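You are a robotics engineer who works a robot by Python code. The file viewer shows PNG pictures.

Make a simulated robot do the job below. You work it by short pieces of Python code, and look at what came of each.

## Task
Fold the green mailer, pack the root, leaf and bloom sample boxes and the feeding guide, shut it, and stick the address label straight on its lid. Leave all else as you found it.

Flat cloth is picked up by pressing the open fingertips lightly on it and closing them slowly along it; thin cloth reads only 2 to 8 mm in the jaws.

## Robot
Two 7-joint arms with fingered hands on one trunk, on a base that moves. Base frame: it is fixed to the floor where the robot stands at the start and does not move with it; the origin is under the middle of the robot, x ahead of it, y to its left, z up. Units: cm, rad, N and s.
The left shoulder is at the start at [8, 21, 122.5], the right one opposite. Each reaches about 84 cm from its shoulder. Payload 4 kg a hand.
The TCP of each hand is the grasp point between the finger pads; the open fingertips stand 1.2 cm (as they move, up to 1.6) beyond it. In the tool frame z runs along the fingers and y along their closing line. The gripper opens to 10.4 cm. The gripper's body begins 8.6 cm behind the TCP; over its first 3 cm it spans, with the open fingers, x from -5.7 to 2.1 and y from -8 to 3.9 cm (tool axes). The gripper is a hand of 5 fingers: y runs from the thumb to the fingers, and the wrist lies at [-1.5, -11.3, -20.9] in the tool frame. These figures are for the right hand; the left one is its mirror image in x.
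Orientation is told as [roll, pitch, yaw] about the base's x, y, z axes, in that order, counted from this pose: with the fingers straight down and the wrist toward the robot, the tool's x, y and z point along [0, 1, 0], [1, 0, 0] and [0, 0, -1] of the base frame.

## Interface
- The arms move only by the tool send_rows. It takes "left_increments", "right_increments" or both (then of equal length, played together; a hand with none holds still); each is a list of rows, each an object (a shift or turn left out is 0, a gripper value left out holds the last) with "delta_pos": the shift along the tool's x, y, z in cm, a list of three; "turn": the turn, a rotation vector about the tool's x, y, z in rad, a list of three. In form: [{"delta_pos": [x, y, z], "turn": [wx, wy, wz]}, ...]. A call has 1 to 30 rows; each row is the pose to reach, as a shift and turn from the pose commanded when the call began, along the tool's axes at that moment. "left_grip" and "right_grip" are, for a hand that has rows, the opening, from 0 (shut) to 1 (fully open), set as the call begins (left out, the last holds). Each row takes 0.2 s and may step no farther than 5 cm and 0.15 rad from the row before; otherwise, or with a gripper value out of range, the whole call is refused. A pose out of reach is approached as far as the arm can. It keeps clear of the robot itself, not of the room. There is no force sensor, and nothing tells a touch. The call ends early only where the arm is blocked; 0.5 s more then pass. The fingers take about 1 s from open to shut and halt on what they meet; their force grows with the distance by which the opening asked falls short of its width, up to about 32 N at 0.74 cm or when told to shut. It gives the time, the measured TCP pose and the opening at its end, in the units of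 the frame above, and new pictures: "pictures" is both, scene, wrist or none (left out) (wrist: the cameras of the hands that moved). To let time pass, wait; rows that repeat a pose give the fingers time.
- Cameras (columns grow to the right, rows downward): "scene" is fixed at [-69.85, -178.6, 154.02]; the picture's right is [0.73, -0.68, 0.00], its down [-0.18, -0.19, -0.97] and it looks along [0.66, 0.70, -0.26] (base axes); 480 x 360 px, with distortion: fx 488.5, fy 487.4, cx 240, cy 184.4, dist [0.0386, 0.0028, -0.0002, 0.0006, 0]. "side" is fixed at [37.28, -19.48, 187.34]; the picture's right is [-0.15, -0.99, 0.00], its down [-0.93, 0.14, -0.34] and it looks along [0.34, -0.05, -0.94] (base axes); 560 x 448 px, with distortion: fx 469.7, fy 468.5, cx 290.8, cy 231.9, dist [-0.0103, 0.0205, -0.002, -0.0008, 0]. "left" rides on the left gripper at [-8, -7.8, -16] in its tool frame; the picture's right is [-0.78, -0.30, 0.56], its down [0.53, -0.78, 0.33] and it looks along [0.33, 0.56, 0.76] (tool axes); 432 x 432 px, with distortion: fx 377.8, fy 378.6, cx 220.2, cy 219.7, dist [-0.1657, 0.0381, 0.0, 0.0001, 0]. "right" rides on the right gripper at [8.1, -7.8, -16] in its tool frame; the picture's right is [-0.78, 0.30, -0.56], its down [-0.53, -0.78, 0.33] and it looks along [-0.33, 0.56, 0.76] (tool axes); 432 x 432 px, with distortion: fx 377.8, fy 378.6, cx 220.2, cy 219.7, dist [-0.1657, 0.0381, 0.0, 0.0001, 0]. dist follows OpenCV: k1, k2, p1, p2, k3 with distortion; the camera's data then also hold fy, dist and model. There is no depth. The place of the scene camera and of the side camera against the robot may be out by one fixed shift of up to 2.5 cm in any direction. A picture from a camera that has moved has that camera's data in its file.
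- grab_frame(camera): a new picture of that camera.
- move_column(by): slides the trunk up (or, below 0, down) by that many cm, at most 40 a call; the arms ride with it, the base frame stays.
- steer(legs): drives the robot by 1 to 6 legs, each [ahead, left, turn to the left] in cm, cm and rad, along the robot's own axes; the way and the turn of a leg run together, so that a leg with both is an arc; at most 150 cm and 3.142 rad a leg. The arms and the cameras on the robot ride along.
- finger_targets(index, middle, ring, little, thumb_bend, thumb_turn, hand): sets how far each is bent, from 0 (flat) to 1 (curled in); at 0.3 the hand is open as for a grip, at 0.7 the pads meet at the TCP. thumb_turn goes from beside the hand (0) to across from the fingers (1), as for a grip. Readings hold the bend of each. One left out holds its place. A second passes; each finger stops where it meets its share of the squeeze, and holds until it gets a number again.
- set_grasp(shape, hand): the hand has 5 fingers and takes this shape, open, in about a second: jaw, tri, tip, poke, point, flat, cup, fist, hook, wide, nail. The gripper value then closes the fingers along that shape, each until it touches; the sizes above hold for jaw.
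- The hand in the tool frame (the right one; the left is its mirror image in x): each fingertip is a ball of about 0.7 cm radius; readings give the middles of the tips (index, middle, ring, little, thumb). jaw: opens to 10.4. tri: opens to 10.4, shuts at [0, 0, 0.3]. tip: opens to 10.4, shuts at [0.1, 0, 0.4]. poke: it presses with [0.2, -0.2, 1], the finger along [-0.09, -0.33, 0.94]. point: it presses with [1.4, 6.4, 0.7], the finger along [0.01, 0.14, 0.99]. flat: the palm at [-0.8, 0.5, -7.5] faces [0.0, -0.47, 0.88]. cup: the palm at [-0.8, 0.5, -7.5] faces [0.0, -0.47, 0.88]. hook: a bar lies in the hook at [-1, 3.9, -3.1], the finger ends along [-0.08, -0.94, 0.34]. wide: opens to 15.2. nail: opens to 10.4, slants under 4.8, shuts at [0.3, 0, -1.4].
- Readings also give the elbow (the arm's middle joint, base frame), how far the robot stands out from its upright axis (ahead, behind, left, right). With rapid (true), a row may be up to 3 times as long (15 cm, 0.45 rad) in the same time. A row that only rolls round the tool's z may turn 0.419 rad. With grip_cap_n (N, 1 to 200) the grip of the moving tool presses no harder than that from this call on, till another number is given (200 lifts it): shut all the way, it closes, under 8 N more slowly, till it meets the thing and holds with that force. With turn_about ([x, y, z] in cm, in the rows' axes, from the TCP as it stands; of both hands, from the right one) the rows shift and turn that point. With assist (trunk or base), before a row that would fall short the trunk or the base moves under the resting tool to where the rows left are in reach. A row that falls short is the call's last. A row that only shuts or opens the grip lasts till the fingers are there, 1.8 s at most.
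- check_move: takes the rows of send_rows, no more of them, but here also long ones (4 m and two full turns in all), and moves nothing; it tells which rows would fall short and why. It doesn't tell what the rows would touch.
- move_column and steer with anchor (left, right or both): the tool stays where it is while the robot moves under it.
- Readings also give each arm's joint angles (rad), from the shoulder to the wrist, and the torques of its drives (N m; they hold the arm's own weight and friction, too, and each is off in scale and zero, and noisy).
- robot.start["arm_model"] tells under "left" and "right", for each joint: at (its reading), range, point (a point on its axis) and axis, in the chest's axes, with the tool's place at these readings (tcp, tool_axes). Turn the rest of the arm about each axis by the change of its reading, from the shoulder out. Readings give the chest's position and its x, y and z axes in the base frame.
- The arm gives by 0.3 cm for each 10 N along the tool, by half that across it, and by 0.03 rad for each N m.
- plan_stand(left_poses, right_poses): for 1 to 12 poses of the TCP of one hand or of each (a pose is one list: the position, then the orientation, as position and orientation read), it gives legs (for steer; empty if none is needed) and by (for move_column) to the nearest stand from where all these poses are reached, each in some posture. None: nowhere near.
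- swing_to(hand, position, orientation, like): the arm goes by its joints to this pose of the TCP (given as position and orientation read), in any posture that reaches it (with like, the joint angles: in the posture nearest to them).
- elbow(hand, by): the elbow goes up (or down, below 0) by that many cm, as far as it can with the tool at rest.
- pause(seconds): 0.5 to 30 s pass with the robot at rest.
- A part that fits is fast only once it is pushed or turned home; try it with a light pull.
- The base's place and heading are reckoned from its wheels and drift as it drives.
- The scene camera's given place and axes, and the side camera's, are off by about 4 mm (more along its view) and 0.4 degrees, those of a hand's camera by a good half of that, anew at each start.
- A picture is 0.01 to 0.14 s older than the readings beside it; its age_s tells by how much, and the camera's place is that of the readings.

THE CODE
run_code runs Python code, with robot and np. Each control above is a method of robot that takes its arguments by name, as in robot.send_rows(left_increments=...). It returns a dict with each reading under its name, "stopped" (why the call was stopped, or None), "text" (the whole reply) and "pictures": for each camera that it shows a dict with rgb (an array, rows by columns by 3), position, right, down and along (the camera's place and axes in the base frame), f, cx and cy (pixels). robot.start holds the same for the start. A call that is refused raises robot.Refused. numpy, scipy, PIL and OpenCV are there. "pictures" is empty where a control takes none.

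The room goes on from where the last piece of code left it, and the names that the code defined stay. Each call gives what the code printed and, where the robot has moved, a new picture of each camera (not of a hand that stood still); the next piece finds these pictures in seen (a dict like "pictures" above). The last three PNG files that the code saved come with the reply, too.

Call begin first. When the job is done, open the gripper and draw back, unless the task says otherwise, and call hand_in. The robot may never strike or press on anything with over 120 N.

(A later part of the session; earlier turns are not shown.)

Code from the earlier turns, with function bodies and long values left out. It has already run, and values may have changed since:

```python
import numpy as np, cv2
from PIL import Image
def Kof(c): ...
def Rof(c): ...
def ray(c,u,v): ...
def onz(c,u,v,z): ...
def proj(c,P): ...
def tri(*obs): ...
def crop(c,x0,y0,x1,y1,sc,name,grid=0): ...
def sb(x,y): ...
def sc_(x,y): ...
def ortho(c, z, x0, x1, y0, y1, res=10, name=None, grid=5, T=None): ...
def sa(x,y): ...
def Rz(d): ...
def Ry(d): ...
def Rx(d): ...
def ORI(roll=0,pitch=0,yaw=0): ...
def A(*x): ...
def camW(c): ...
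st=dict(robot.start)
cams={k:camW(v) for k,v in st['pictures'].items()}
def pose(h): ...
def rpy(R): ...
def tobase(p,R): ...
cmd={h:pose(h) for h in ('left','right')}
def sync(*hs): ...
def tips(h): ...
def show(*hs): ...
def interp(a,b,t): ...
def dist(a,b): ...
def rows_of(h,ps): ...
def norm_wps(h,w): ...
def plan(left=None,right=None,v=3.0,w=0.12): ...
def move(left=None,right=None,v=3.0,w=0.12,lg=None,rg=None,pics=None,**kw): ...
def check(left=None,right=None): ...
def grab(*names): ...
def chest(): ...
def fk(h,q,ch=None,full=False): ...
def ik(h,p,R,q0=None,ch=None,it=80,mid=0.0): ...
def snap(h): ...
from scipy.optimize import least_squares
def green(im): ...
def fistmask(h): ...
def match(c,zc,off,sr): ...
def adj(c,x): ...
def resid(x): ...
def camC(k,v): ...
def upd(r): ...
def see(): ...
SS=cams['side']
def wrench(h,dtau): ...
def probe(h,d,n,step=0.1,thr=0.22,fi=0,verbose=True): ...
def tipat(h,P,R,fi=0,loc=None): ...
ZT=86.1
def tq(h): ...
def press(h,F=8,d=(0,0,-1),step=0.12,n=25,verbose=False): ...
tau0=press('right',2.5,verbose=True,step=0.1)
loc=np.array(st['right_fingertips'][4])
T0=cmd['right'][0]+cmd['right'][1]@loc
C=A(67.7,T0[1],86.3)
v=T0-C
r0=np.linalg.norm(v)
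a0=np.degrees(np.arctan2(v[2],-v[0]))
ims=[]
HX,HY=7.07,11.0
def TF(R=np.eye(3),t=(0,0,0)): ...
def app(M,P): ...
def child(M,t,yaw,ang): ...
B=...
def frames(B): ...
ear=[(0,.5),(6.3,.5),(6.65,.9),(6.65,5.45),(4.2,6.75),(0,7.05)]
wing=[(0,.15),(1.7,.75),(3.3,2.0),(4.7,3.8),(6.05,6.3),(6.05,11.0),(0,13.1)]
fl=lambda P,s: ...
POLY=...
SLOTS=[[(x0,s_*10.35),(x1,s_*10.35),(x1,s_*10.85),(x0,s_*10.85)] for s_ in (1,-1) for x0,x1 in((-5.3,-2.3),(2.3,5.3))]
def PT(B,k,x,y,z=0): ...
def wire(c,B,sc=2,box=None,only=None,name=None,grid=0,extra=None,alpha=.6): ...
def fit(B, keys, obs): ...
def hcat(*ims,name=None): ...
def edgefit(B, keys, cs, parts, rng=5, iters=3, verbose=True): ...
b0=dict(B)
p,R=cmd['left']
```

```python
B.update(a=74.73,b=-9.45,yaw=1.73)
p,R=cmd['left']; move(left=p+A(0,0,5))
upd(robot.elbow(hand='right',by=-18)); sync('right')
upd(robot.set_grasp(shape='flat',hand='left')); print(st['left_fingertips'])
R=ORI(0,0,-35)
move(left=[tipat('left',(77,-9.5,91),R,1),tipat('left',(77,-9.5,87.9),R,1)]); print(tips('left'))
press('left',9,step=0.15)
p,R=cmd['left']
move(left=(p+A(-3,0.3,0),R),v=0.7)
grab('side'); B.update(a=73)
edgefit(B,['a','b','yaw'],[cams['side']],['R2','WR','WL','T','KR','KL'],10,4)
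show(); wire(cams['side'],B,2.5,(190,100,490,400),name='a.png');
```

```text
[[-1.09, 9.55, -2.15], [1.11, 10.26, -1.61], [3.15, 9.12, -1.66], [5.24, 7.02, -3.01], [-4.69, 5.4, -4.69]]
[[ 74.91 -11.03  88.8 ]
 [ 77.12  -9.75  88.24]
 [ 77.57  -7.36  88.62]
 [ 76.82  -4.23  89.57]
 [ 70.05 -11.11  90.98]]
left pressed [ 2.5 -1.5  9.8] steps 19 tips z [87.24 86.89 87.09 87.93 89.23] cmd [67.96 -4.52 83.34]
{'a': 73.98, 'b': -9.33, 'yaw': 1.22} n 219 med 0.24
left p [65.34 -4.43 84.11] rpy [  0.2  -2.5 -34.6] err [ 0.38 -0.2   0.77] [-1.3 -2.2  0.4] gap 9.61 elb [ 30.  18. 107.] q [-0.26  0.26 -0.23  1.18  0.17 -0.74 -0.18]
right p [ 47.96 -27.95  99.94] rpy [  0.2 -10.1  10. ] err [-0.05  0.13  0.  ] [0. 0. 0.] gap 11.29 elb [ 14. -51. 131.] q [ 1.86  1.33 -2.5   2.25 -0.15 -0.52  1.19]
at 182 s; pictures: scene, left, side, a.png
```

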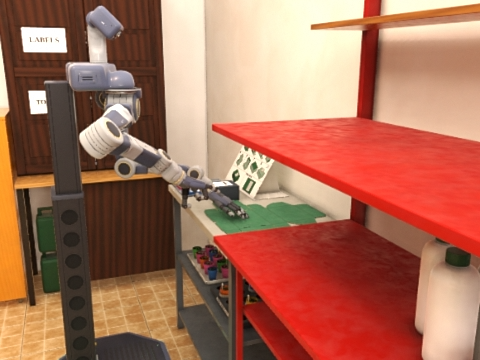

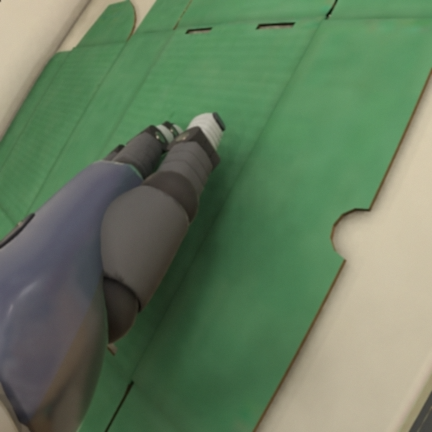

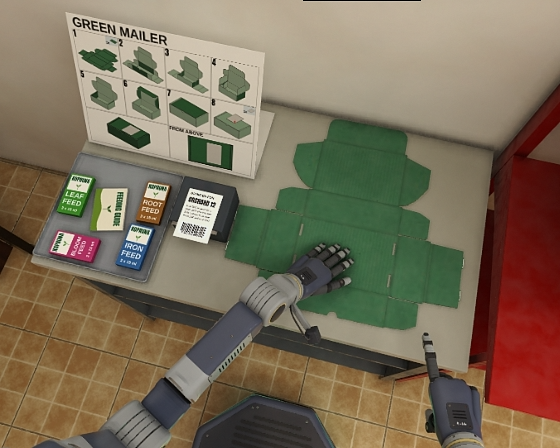

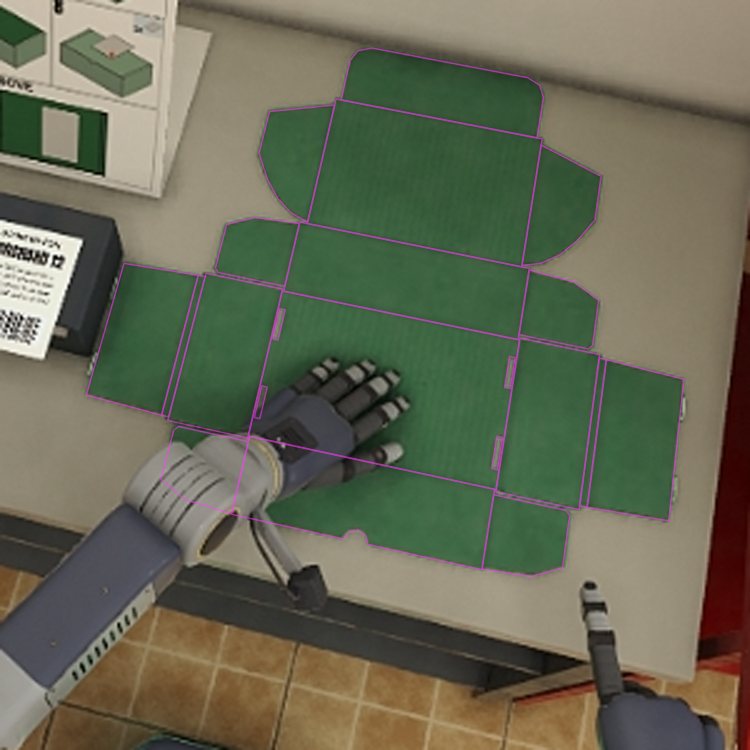

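```python
print(tips('left')[:3])
p,R=cmd['left']
move(left=(p+A(-3,0.3,0),R),v=0.7)
grab('side'); B.update(a=72.5)
edgefit(B,['a','b','yaw'],[cams['side']],['R2','WR','WL','T','KR','KL'],10,4)
print(tips('left')[:3])
```

```text
[[ 72.44 -10.84  87.07]
 [ 74.71  -9.38  86.7 ]
 [ 75.2   -7.22  86.95]]
{'a': 73.14, 'b': -9.24, 'yaw': 0.34} n 217 med 0.25
[[ 69.52 -10.49  87.04]
 [ 71.72  -9.42  86.73]
 [ 72.12  -6.81  87.09]]
at 184 s; pictures: scene, left, side
```

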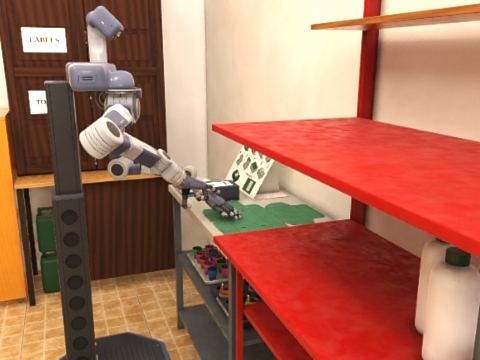

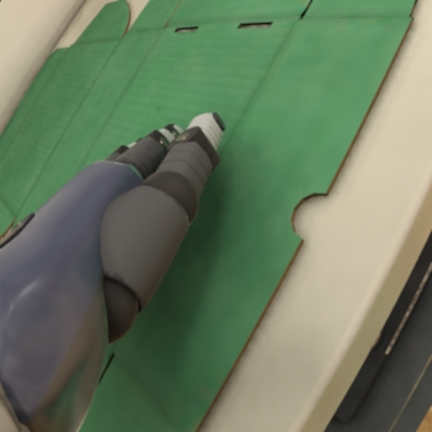

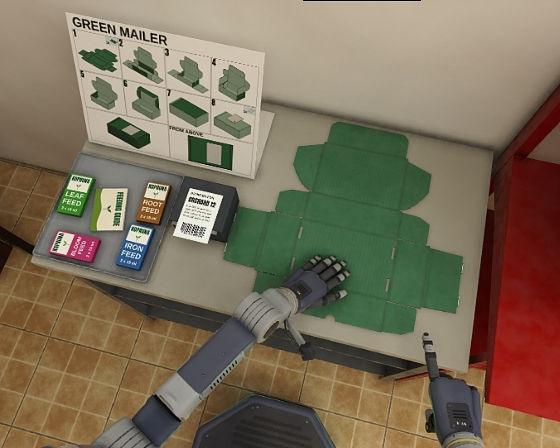

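```python
p,R=cmd['left']; move(left=p+A(0,0,8))
upd(robot.set_grasp(shape='point',hand='left')); upd(robot.set_grasp(shape='point',hand='right'))
move(left=(A(60,14,100),ORI(0,0,-10)))
def swing(h,tg,like=None):
    P,O=tobase(*tg); upd(robot.swing_to(hand=h,position=P,orientation=O,**({'like':[float(x) for x in like]} if like is not None else {}))); cmd[h]=(np.array(tg[0],float),tg[1])
tg=(A(54,-24,103),ORI(0,0,5))
q,e,el,mg=ik('right',*tg,q0=[0.3,0.3,-0.3,1.9,0.1,-1.5,0.2]); print(q,e,el,mg)
swing('right',tg,q); show()
for h,sg in (('left',1),('right',-1)):
    P=PT(B,'base',15.2,sg*14.6); P[2]=86.9
    tg=tipat(h,P,ORI(0,0,-10*sg)); print(P,ik(h,*tg))
```

```text
[ 0.45 -0.11 -0.27  2.21  0.15 -1.48 -0.26] 0.001559494943501208 [ 18.63 -21.2  106.88] 0.35164441089198073
left p [59.93 13.93 99.95] rpy [ 0.1 -0.1 -9.7] err [-0.07 -0.07 -0.05] [ 0.  -0.1  0.3] gap 0.0 elb [ 23.  19. 106.] q [-0.07  0.02  0.02  1.99  0.07 -1.36 -0.11]
right p [ 53.95 -23.8  103.07] rpy [0.1 0.1 5.1] err [-0.05  0.2   0.07] [0.  0.1 0.1] gap 0.02 elb [ 19. -21. 107.] q [ 0.46 -0.12 -0.28  2.22  0.14 -1.49 -0.26]
[88.26  5.44 86.9 ] (array([-0.14,  0.72, -0.02,  0.62,  0.02, -0.7 , -0.02]), np.float64(0.003721666384523517), array([ 42.01,  16.25, 112.56]), 0.5894797709094937)
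[ 88.43 -23.75  86.9 ] (array([ 0.24,  0.75, -0.34,  0.59,  0.46, -0.7 , -0.35]), np.float64(0.004135896448878236), array([ 42.03, -28.41, 113.32]), 0.5519123065244269)
at 194 s; pictures: scene, right, left, side
```

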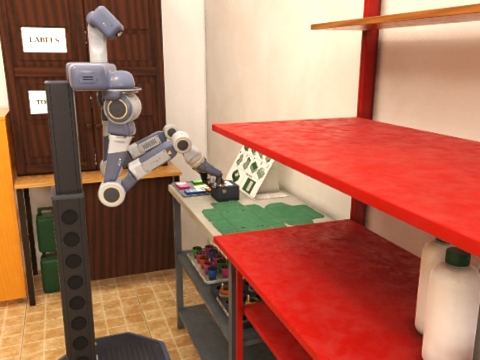

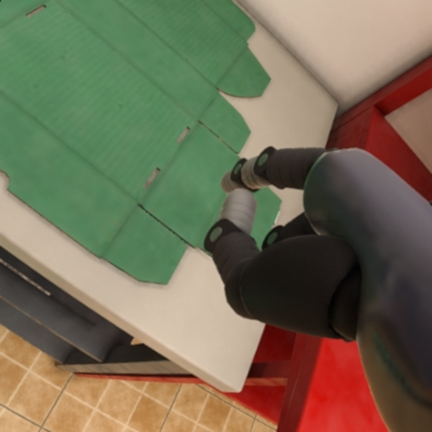

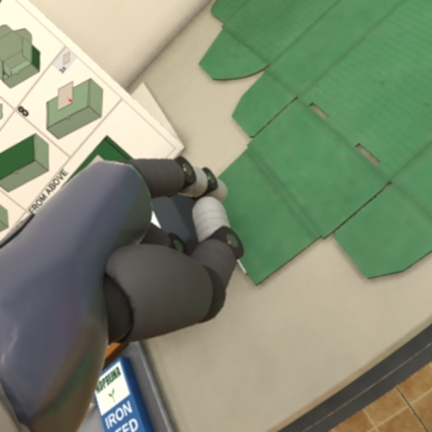

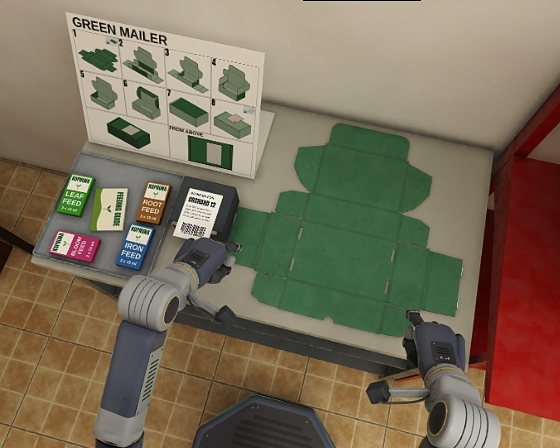

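```python
def tipcorr(h,P,fi=0,n=2):
    for i in range(n):
        e=np.array(P)-tips(h)[fi]
        if np.linalg.norm(e)<0.12: break
        move(**{h:cmd[h][0]+e})
PL=PT(B,'base',15.3,14.5); PR=PT(B,'base',15.3,-14.5)
RL,RR=ORI(0,0,-10),ORI(0,0,10)
def wz(P,z): return A(P[0],P[1],z)
move(left=[tipat('left',(72,7,99),RL),tipat('left',wz(PL,93),RL),tipat('left',wz(PL,87.8),RL)],right=[tipat('right',(72,-24,99),RR),tipat('right',wz(PR,93),RR),tipat('right',wz(PR,87.8),RR)])
tipcorr('left',wz(PL,87.8)); tipcorr('right',wz(PR,87.8))
move(left=cmd['left'][0]+A(0,0,-1.1),right=cmd['right'][0]+A(0,0,-1.1),v=0.5); print(tips('left')[0],tips('right')[0])
for i in range(3):
    move(left=cmd['left'][0]+A(-4.5,0.3,0),right=cmd['right'][0]+A(-4.6,0.3,0),v=0.8); print(tips('left')[0],tips('right')[0])
grab('side'); B.update(a=60.2,b=-8.8,yaw=0)
edgefit(B,['a','b','yaw'],[cams['side']],['WR','WL','T','F','R2','L2'],10,4)
show(); wire(cams['side'],B,2.5,(190,120,490,420),name='a.png');
```

```text
[88.17  5.44 86.76] [ 88.61 -23.66  86.71]
[83.71  5.89 86.84] [ 83.96 -23.41  86.65]
[79.16  5.96 86.86] [ 79.23 -23.32  86.82]
[74.73  6.24 86.8 ] [ 74.61 -22.74  86.8 ]
{'a': 58.63, 'b': -7.79, 'yaw': -1.76} n 43 med 0.52
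left p [68.87  8.8  86.74] rpy [-0.1 -0.3 -9.9] err [-0.04 -0.11  0.08] [-0.1 -0.3  0.1] gap 9.62 elb [ 28.  18. 107.] q [-0.15  0.21 -0.04  1.33 -0.01 -0.89  0.04]
right p [ 68.68 -25.2   86.76] rpy [ 0.2 -0.2  9.8] err [-0.07  0.02  0.14] [ 0.2 -0.2 -0.2] gap 0.0 elb [ 27. -25. 106.] q [ 0.36  0.21 -0.26  1.33  0.28 -0.92 -0.37]
at 205 s; pictures: scene, right, left, side, a.png
```

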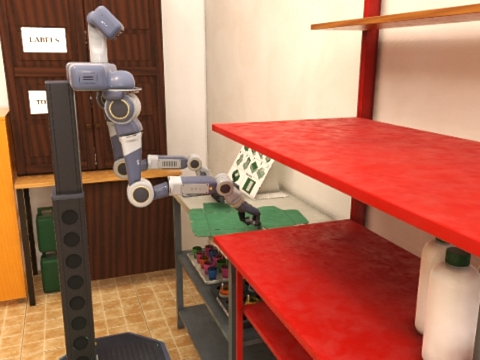

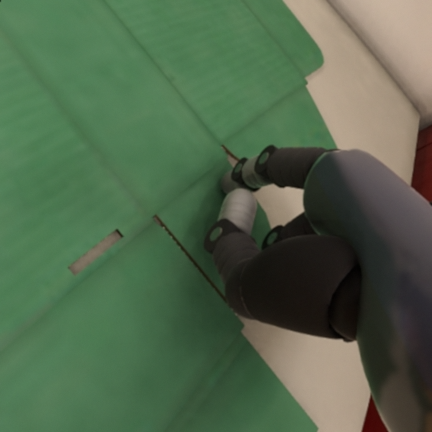

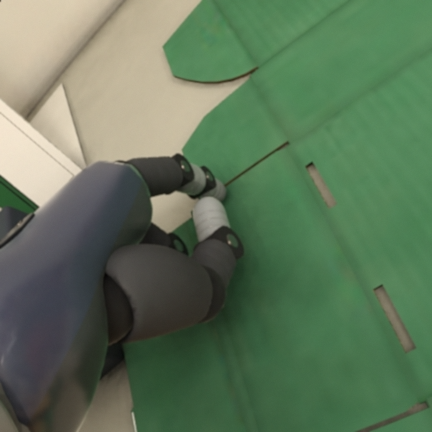

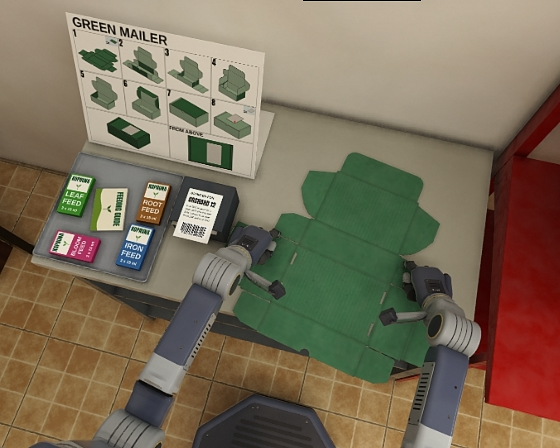

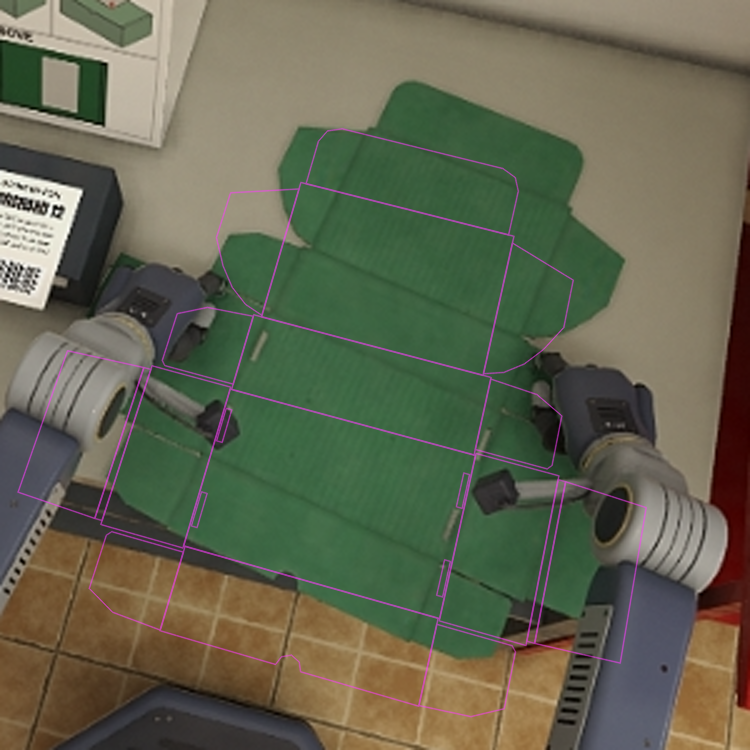

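```python
move(left=[cmd['left'][0]+A(0,0,5),(A(56,16,106),ORI(0,0,-10))],right=[cmd['right'][0]+A(0,0,5),(A(52,-26,106),ORI(0,0,10))])
grab('side')
c=cams['side']
def sp(x,y): return (190+(x+.5)/2.5-.5,120+(y+.5)/2.5-.5)
fit(B,['a','b','yaw'],[(c,'WR',(6.05,11),sp(624,262)),(c,'WL',(6.05,-11),sp(298,127)),(c,'F',(6.05,0),sp(290,573))])
edgefit(B,['a','b','yaw'],[c],['WR','WL','T','KR','KL'],5,3)
hcat(wire(c,B,2.5,(150,120,490,420)),crop(SS,150,150,260,280,3,None),crop(c,150,150,260,280,3,None),name='a.png');
```

```text
{'a': 64.64, 'b': -8.25, 'yaw': -10.96} res [0.7 0.7 0.3]
{'a': 64.67, 'b': -8.28, 'yaw': -10.94} n 173 med 0.25
at 208 s; pictures: scene, right, left, side, a.png
```

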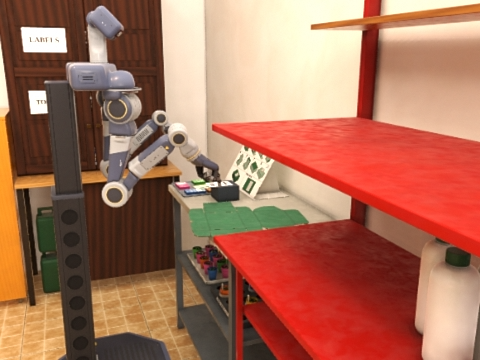

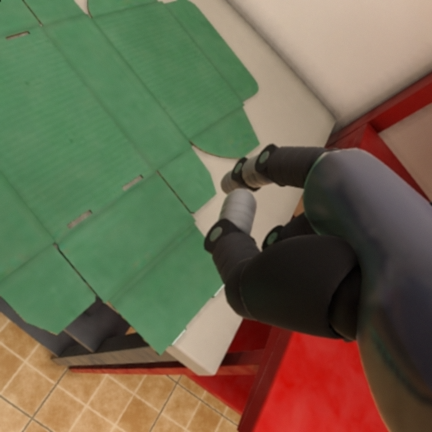

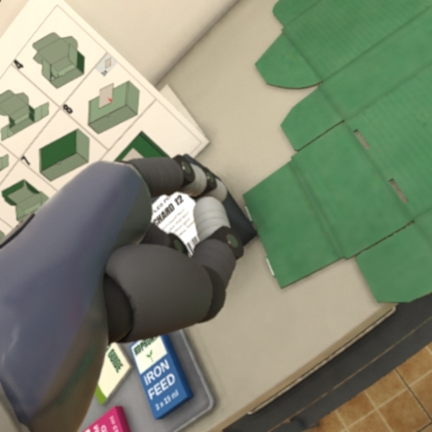

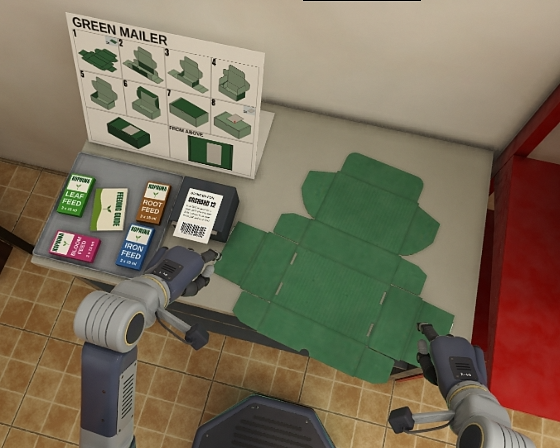

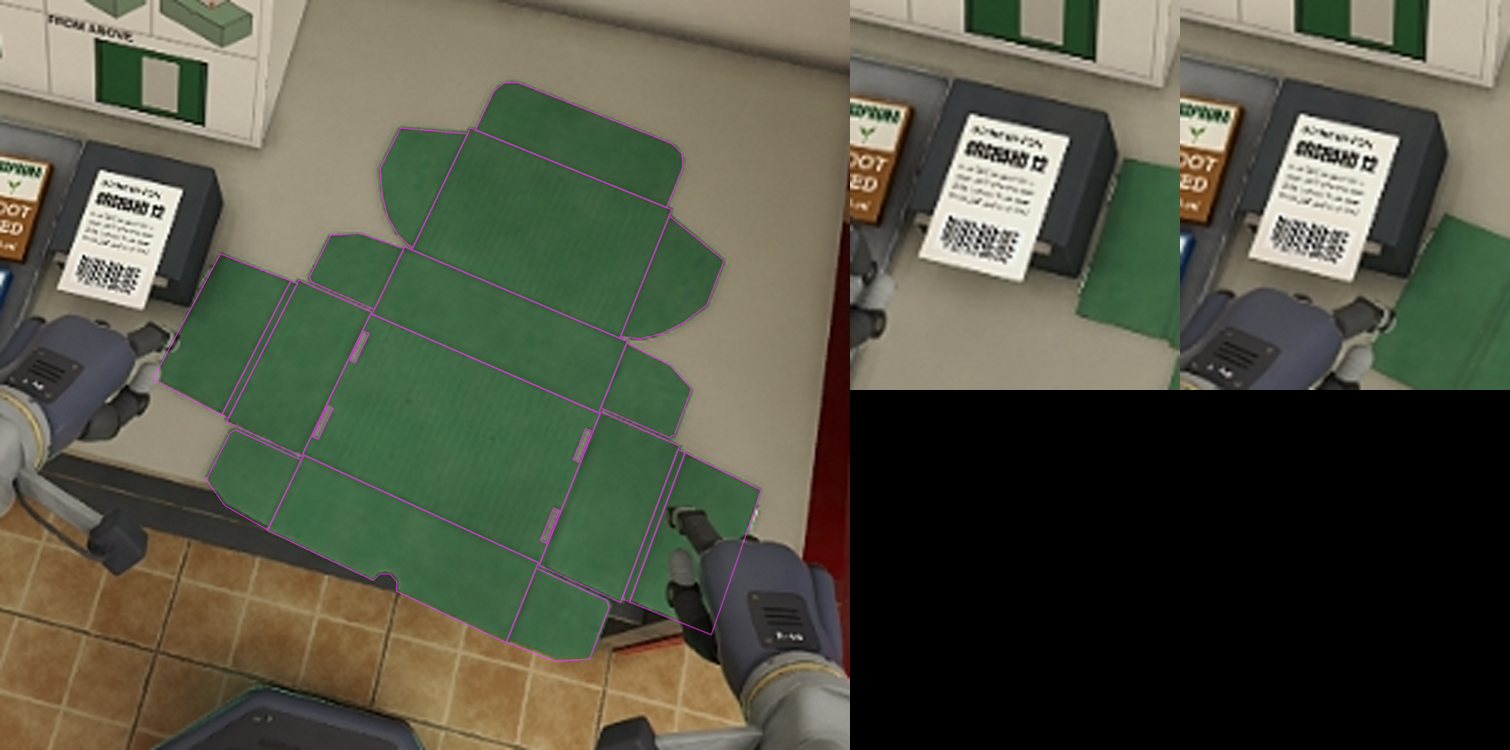

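```python
MCP=[A(0.55,2.2,-7.0),A(-1.3,2.6,-6.7),A(-3.0,2.1,-7.0),A(-4.5,1.2,-7.5)]
def chain(m,t,L,sgn):
    # three links from m to t, bulging to the back of the finger
    d=t-m;D=np.linalg.norm(d);u=d/D;n=np.cross(u,A(1,0,0))*sgn;n/=np.linalg.norm(n)
    best=None
    for k in np.linspace(0,1.9,60):
        an=np.array([0,k,k*1.75]);pts=np.cumsum(np.c_[L*np.cos(an),-L*np.sin(an)],0);e=abs(np.linalg.norm(pts[-1])-D)
        if best is None or e<best[0]: best=(e,pts)
    pts=best[1];th=-np.arctan2(pts[-1,1],pts[-1,0]);c_,s_=np.cos(th),np.sin(th);pts=pts@np.array([[c_,s_],[-s_,c_]])*D/np.linalg.norm(pts[-1])
    return [m]+[m+u*x+n*y for x,y in pts]
def capsules(h,tp=None):
    T=np.array(st[h+'_fingertips'] if tp is None else tp,float).copy(); mir=A(-1,1,1) if h=='left' else A(1,1,1); T=T*mir
    C=[('cam',A(8.4,-8.3,-16.7),A(9,-9.3,-18),2.4),('brk',A(-1,-7.5,-16),A(8.8,-9,-18),1.2),('wrist',A(-3,-11.3,-20.9),A(0,-11.3,-20.9),5.5),('flange',A(-1.5,-6.5,-14.5),A(-1.5,-9,-18),4.0)]
    for x in (0.3,-1.6,-3.7): C.append(('palm',A(x,-3.5,-12),A(x,1.6,-8),1.9))
    for i in range(4):
        P=chain(MCP[i],T[i],A(4.5,2.7,2.1)*(0.85 if i==3 else 1),1)
        for j in range(3): C.append(('f%d%d'%(i,j),P[j],P[j+1],[.9,.8,.7][j]))
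    P=chain(A(0.3,-2.8,-10.2),T[4],A(5,3.4,2.5),-1)
    for j in range(3): C.append(('t%d'%j,P[j],P[j+1],[1.5,1.0,.75][j]))
    return [(n,a*mir,b*mir,r) for n,a,b,r in C]
def spheres(h,pz=None,tp=None,caps=None):
    p,R=pz or cmd[h];N=[];P=[];Q=[]
    for n,a,b,r in (caps or capsules(h,tp)):
        k=max(2,int(np.linalg.norm(b-a)/(0.7*r))+1)
        for t in np.linspace(0,1,k): N.append(n);P.append(p+R@(a+(b-a)*t));Q.append(r)
    return np.array(N),np.array(P),np.array(Q)
def drawhand(o,c,h,sc,x0=0,y0=0,pz=None):
    N,P,Q=spheres(h,pz or pose(h));uv=(proj(c,P)-[x0,y0]+.5)*sc;z=(P-c['position'])@c['along']
    for (u,v),r,zz,n in zip(uv,Q,z,N):
        if zz>6: cv2.circle(o,(int(u),int(v)),int(r*c['f']/zz*sc),(0,255,255),1)
    return o
def hh(pl=None,pr=None,tl=None,tr=None):
    a=spheres('left',pl,tl);b=spheres('right',pr,tr);D=np.linalg.norm(a[1][:,None]-b[1][None],axis=2)-a[2][:,None]-b[2][None];i,j=np.unravel_index(D.argmin(),D.shape)
    return round(float(D.min()),1),str(a[0][i]),str(b[0][j])
def polydist(P2,poly):
    c=np.array(poly,np.float32); return np.array([max(0,-cv2.pointPolygonTest(c,(float(x),float(y)),True)) for x,y in P2])
def hb(h,pz,Bx,tp=None,thr=0.5,skip=()):
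    N,P,Q=spheres(h,pz,tp);M=frames(Bx);out={}
    for k,poly in POLY.items():
        if k in skip: continue
        L=app(np.linalg.inv(M[k]),P);m=np.abs(L[:,2])-Q<thr+.15
        if not m.any(): continue
        d=np.hypot(polydist(L[m,:2],poly),L[m,2])-Q[m]-.12
        for n,x in zip(N[m],d):
            if x<thr: out[k+':'+n]=round(min(out.get(k+':'+n,9),float(x)),1)
    m=(P[:,0]+Q>55.2)&(P[:,2]-Q<ZT-0.05)&(P[:,2]+Q>ZT-4)
    for n,x in zip(N[m],(P[:,2]-Q-ZT)[m]): out['table:'+n]=round(float(x),1)
    for nm,lo,hi in (('printer',(68,17,86),(81.5,31,93.5)),('shelf1',(49,-200,91),(110,-40.5,95)),('shelf2',(49,-200,130),(110,-40.5,135)),('card',(87,15,86),(107,60,116))):
        d=np.linalg.norm(np.maximum(np.maximum(np.array(lo)-P,P-np.array(hi)),0),axis=1)-Q
        if d.min()<1: out[nm+':'+N[d.argmin()]]=round(float(d.min()),1)
    return out
upd(robot.set_grasp(shape='jaw',hand='left')); upd(robot.set_grasp(shape='nail',hand='right'))
move(right=cmd['right'],rg=0.45); upd(robot.finger_targets(index=1.0,hand='right')); print(st['right_fingertips'])
move(left=(A(62,6,100),ORI(0,0,-50)),right=(A(56,-22,98),ORI(0,0,0)),pics='both')
o=crop(cams['side'],150,200,480,448,3.2,None);drawhand(o,cams['side'],'left',3.2,150,200);drawhand(o,cams['side'],'right',3.2,150,200)
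o2=crop(cams['left'],0,0,432,432,1.8,None);drawhand(o2,cams['left'],'right',1.8);drawhand(o2,cams['left'],'left',1.8)
hcat(o,o2,name='a.png');print(hh())
```

```text
[[0.59, -0.27, -3.26], [-0.85, -0.34, -4.77], [-2.45, -0.73, -5.46], [-3.64, -0.93, -6.25], [0.11, -3.22, -1.35]]
(15.5, 'cam', 'cam')
at 218 s; pictures: scene, right, left, side, a.png
```

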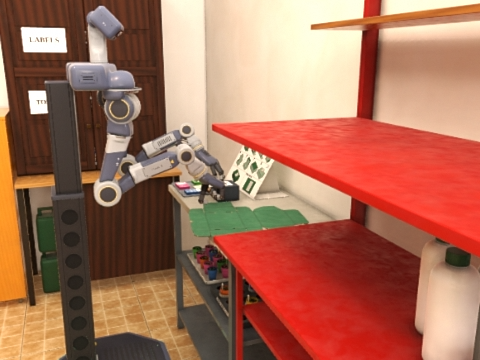

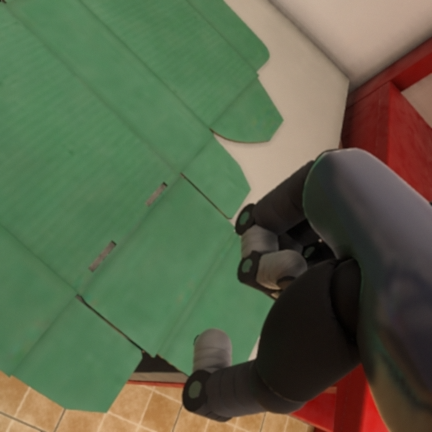

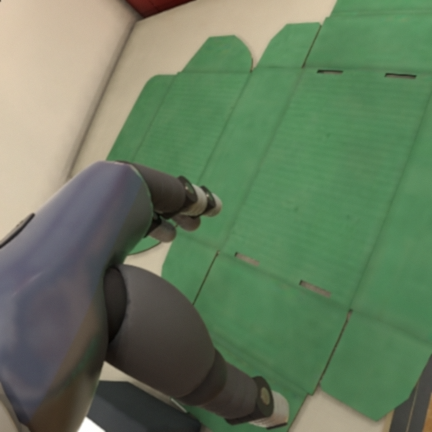

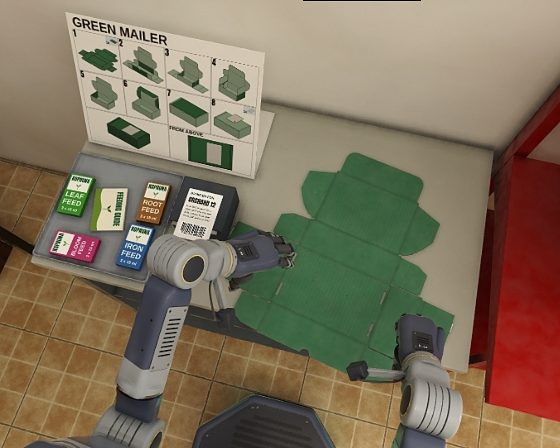

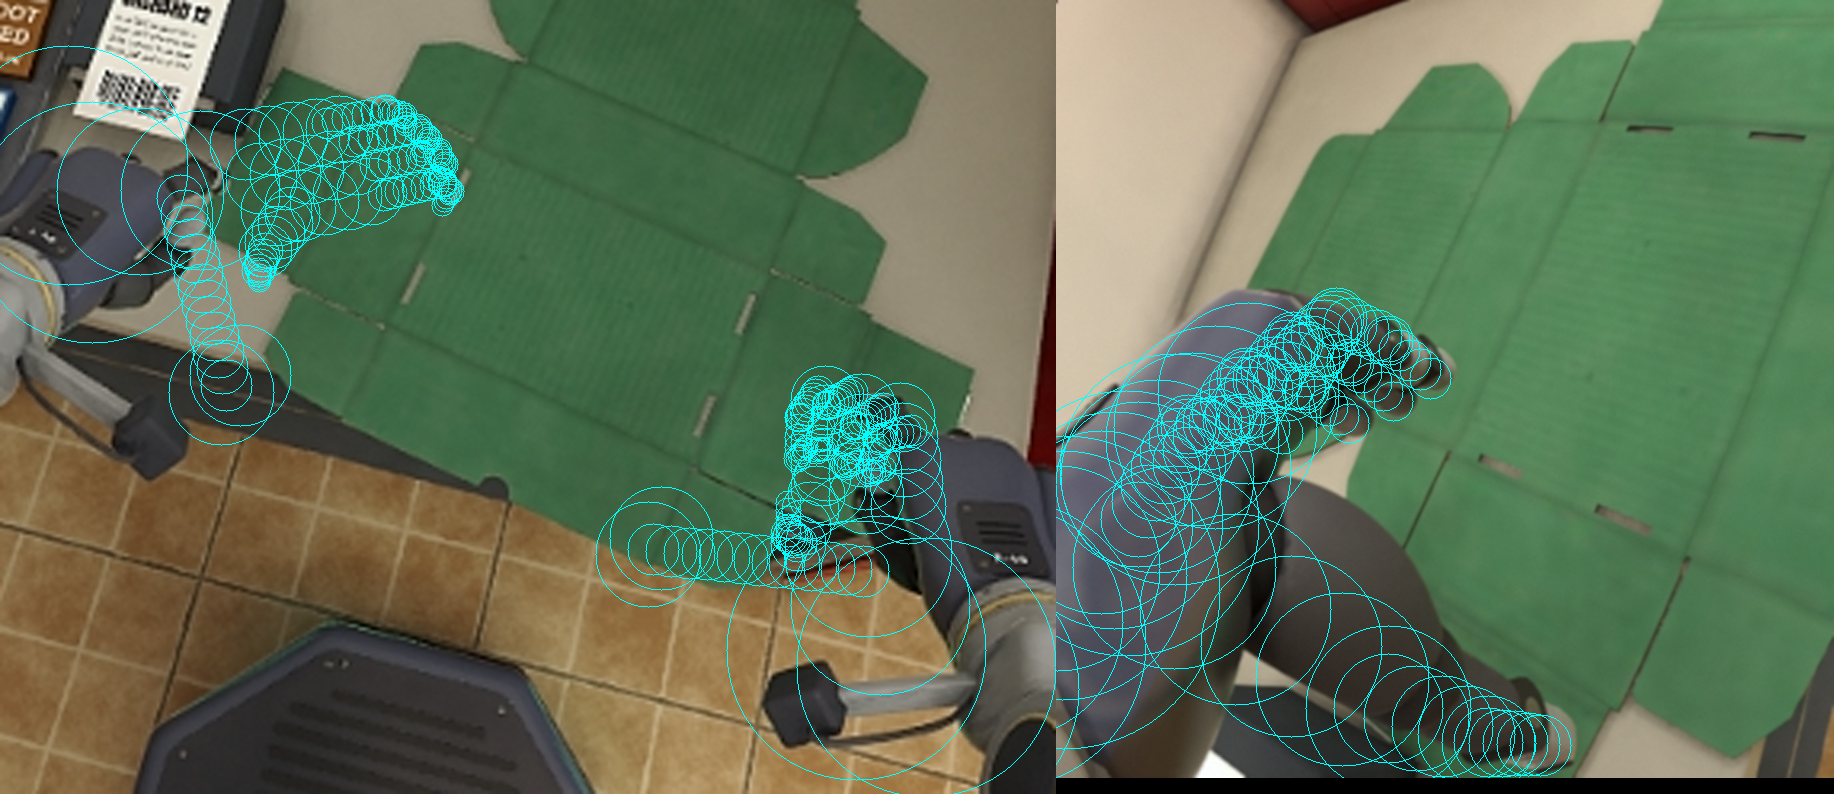

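```python
see()
THB=A(0.3,-1.0,-8.6)
def capsules(h,tp=None):
    T=np.array(st[h+'_fingertips'] if tp is None else tp,float).copy(); mir=A(-1,1,1) if h=='left' else A(1,1,1); T=T*mir
    C=[('cam',A(8.4,-8.3,-16.7),A(8.7,-8.8,-17.3),2.2),('brk',A(-1,-7.5,-16),A(8.5,-8.6,-17.2),1.2),('wrist',A(-3,-11.3,-20.9),A(0,-11.3,-20.9),5.0),('flange',A(-1.5,-6.3,-14.2),A(-1.5,-9,-18),3.4)]
    for x in (0.3,-1.6,-3.7): C.append(('palm',A(x,-3.3,-11.5),A(x,1.6,-8),1.9))
    for i in range(4):
        P=chain(MCP[i],T[i],A(4.5,2.7,2.1)*(0.85 if i==3 else 1),1)
        for j in range(3): C.append(('f%d%d'%(i,j),P[j],P[j+1],[.9,.8,.7][j]))
    P=chain(THB,T[4],A(4.4,3.4,2.4),-1)
    for j in range(3): C.append(('t%d'%j,P[j],P[j+1],[1.4,1.0,.75][j]))
    return [(n,a*mir,b*mir,r) for n,a,b,r in C]
def drawhand(o,c,h,sc,x0=0,y0=0,pz=None):
    N,P,Q=spheres(h,pz or pose(h));uv=(proj(c,P)-[x0,y0]+.5)*sc;z=(P-c['position'])@c['along'];m=np.zeros(o.shape[:2],np.uint8)
    for (u,v),r,zz,n in zip(uv,Q,z,N):
        if zz>8: cv2.circle(m,(int(u),int(v)),int(r*c['f']/zz*sc),1,-1)
    cs,_=cv2.findContours(m,cv2.RETR_LIST,cv2.CHAIN_APPROX_NONE);cv2.drawContours(o,cs,-1,(0,255,255),1);return o
o=crop(cams['side'],130,200,480,448,2.6,None);drawhand(o,cams['side'],'left',2.6,130,200);drawhand(o,cams['side'],'right',2.6,130,200)
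o2=crop(cams['left'],0,100,332,432,1.4,None);drawhand(o2,cams['left'],'left',1.4,0,100)
o3=crop(cams['right'],100,100,432,432,1.4,None);drawhand(o3,cams['right'],'right',1.4,100,100)
hcat(o,o2,o3,name='a.png');
```

```text
at 218 s; pictures: a.png
```

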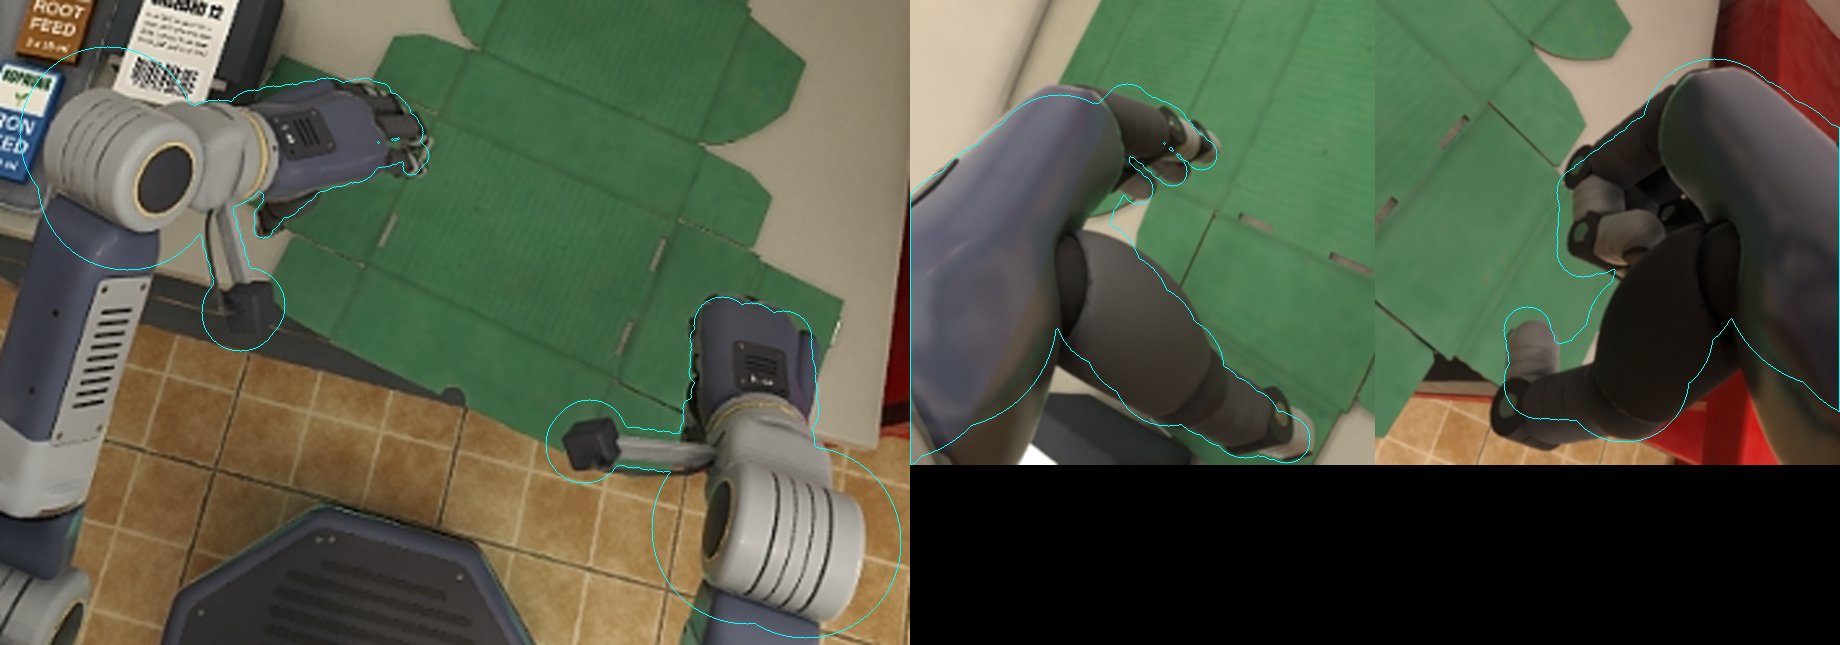

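```python
def withB(**k): b=dict(B);b.update(k);return b
def hold(h,x,y,yaw,g,F=12,pitch=0,zup=97):
    R=ORI(0,pitch,yaw+B['yaw']);P=PT(B,'base',x,y);kw={h[0]+'g':g}
    move(**{h:[(wz(cmd[h][0],max(zup,cmd[h][0][2])),cmd[h][1]),(wz(P,zup),R)]},**kw)
    T=np.array(st[h+'_fingertips'])@R.T
    move(**{h:(wz(P,87.7-T[:,2].min()),R)}); press(h,F,step=0.15)
hold('left',3.3,4.6,-68,0.55)
locR=np.array(st['right_fingertips'][4])
def wallpose(an,s=6.0,y=5,off=-0.85,pit=None):
    P=PT(withB(F=an),'F',s,y,off); return tipat('right',P,ORI(0,-25+0.2*max(an,0) if pit is None else pit,B['yaw']+22),loc=locR)
for an in (0,30,60,90,125): print(an,hb('right',wallpose(an),withB(F=an)),hh(None,wallpose(an)),ik('right',*wallpose(an))[1:])
print(hb('left',cmd['left'],withB(F=125)))
```

```text
left pressed [-3.  -0.5 15. ] steps 10 tips z [87.07 87.19 87.54 88.53 87.08] cmd [68.78 -4.39 86.58]
0 {'F:t1': -0.1, 'F:t2': -0.4} (11.6, 'f01', 'f10') (np.float64(0.0006373085578097524), array([  8.3 , -20.06, 110.77]), 0.6750438883566142)
30 {'F:t1': 0.4, 'F:t2': -0.0} (10.8, 'palm', 'f10') (np.float64(0.0015808803862263025), array([  8.74, -19.79, 110.56]), 0.6880118173392966)
60 {'F:t2': -0.0} (8.7, 'palm', 'f10') (np.float64(0.001763442618338936), array([ 11.88, -21.09, 108.9 ]), 0.7784599412648634)
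90 {'F:t2': -0.0} (6.3, 'palm', 'f10') (np.float64(0.00188750606428437), array([ 17.07, -22.64, 107.22]), 0.810811533305928)
125 {'F:t2': -0.0} (3.3, 'f00', 'f10') (np.float64(0.001861882925960878), array([ 23.39, -24.09, 106.57]), 0.9622832462544042)
{'base:f01': 0.5, 'base:f02': -0.7, 'base:f11': 0.2, 'base:f12': -0.8, 'base:f22': -0.4, 'base:t2': -0.7, 'K:f12': 0.5, 'K:f22': -0.5, 'K:f32': 0.5, 'table:f02': -0.7, 'table:f12': -0.5, 'table:f22': -0.2, 'table:t2': -0.7}
at 230 s; pictures: scene, left, side
```

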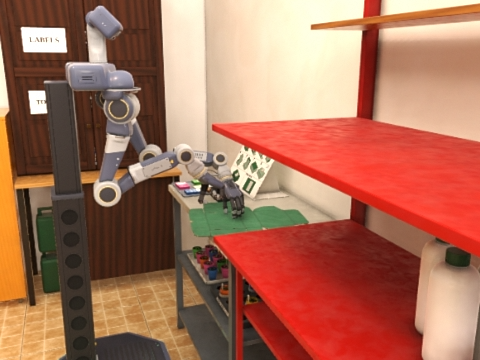

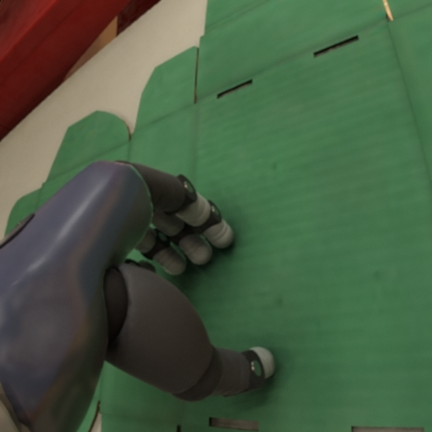

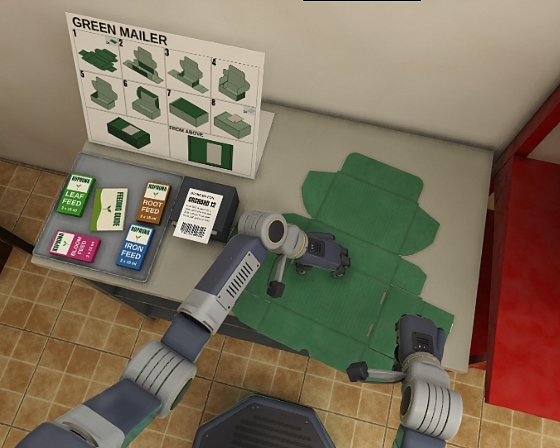

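```python
p,R=wallpose(0,s=9.5,off=-1.3)
move(right=[(p+A(0,0,9),R),(p,R)])
move(right=[wallpose(0,s=6.2,off=-1.3)],v=1)
move(right=[wallpose(an,s=6.2) for an in range(0,61,10)],v=0.8,pics='wrist'); i1=cams['right']
move(right=[wallpose(60,s=6.6,off=-1.5),wallpose(40,s=7.0,off=-1.5),wallpose(40,s=10,off=-1.5)],v=0.8,pics='wrist'); upd(robot.pause(seconds=1)); grab('side','right')
B['F']=35
edgefit(B,['a','b','yaw'],[cams['side']],['WR','WL','T','KR','KL'],5,3)
edgefit(B,['F'],[cams['side'],cams['right']],['F','FL'],10,4)
hcat(wire(cams['side'],B,2.5,(190,200,470,420)),wire(i1,withB(F=60),1.3),wire(cams['right'],B,1.3),name='a.png');show('right')
```

```text
{'a': 64.75, 'b': -8.39, 'yaw': -10.37} n 163 med 0.25
{'F': 29.34} n 58 med 0.31
right p [51.81 -9.75 91.2 ] rpy [ -0.1 -16.9  10.8] err [ 0.06 -0.1  -0.03] [-0.1  0.1 -0.3] gap 3.55 elb [  6. -19. 113.] q [ 0.3  -0.59 -0.48  1.89 -0.21 -0.41 -0.07]
at 241 s; pictures: scene, right, left, side, a.png
```

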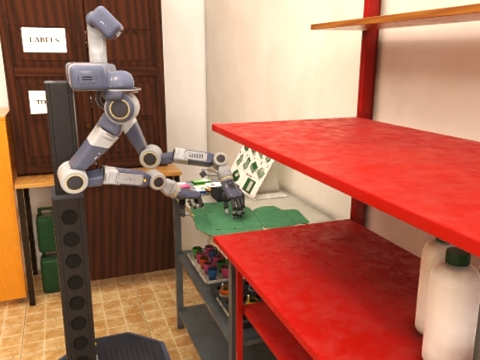

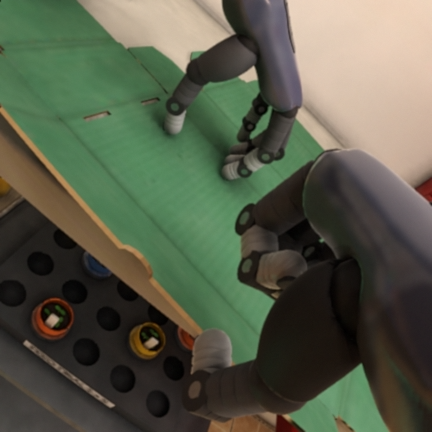

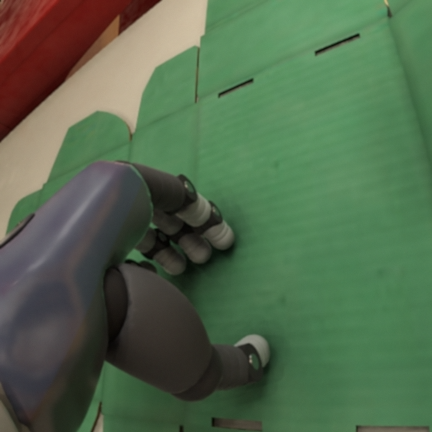

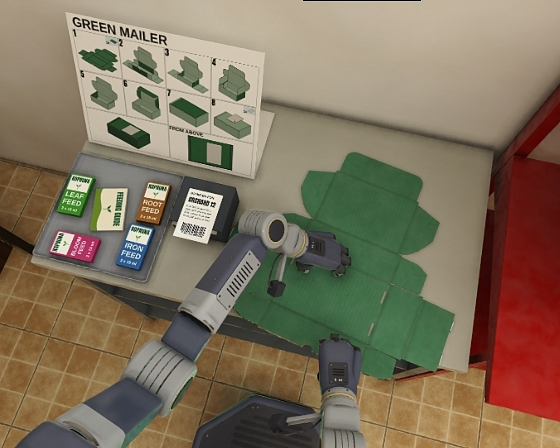

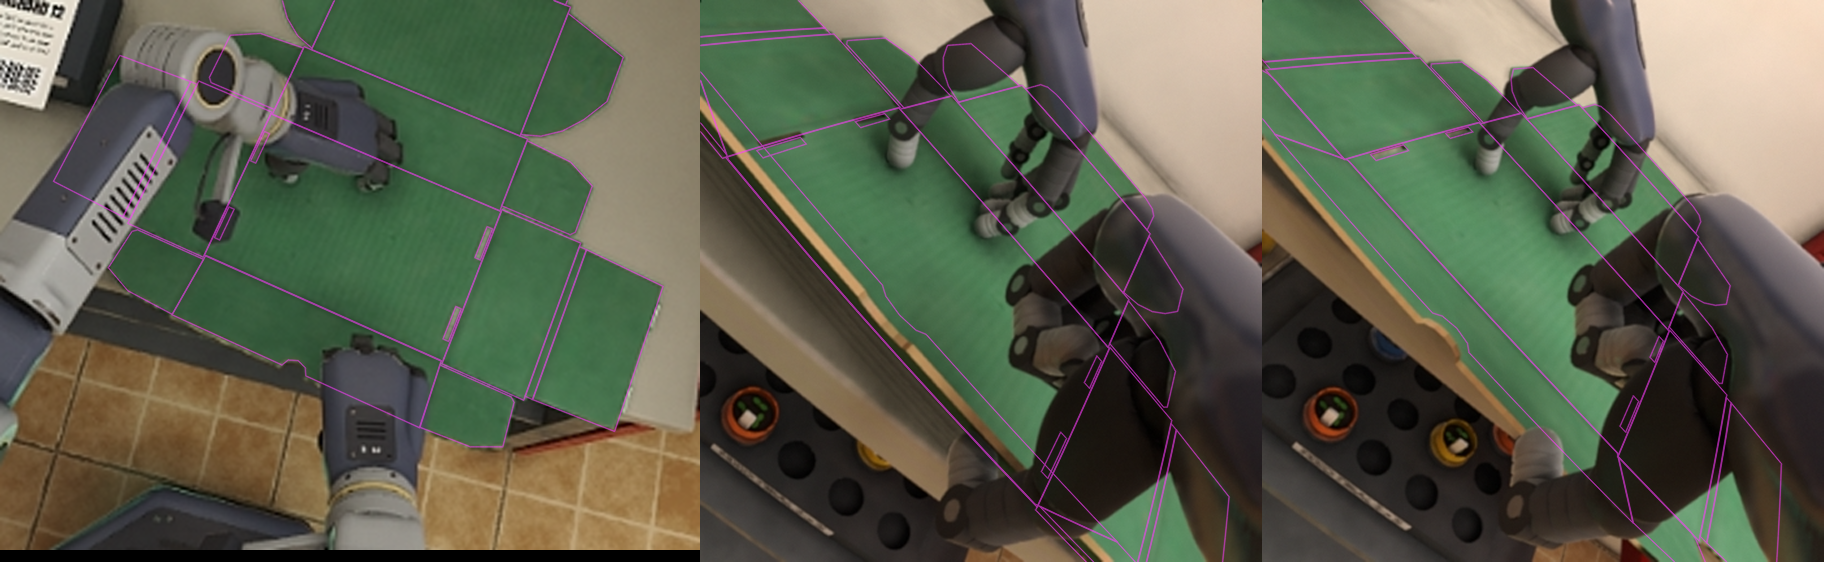

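```python
B['F']=22; edgefit(B,['F'],[cams['right']],['F'],6,4)
move(right=[wallpose(22,s=10,off=-1.5),wallpose(22,s=6.3,off=-1.3)],v=1)
move(right=[wallpose(an,s=6.2) for an in list(range(30,121,10))+[127]],v=0.8,pics='wrist'); i1=cams['right']; grab('side','left'); i2=cams['side'];i3=cams['left']
upd(robot.pause(seconds=1.5))
move(right=[wallpose(an,s=6.4,off=-1.2) for an in (110,95,80,65)]+[wallpose(60,s=10,off=-1.5)],v=0.8,pics='wrist'); upd(robot.pause(seconds=1)); grab('side','right','left')
B['F']=90
edgefit(B,['a','b','yaw'],[cams['side']],['WR','WL','T','KR','KL'],5,3)
hcat(wire(i2,withB(F=127),2.2,(190,200,470,420)),wire(i3,withB(F=127),1.3),wire(i1,withB(F=127),1.3),name='a.png')
hcat(wire(cams['side'],B,2.2,(190,200,470,420)),wire(cams['left'],B,1.3),wire(cams['right'],B,1.3),name='b.png');show('right')
```

```text
{'F': 22.0} n 2 med 0.00
{'a': 65.11, 'b': -8.5, 'yaw': -8.68} n 164 med 0.24
right p [ 54.18 -10.34  93.58] rpy [  0.1 -13.2  11.3] err [ 0.08 -0.03 -0.04] [ 0.1 -0.2 -0.3] gap 3.5 elb [  9. -20. 110.] q [ 0.29 -0.46 -0.51  1.95 -0.19 -0.67 -0.03]
at 253 s; pictures: scene, right, side, a.png, b.png
```

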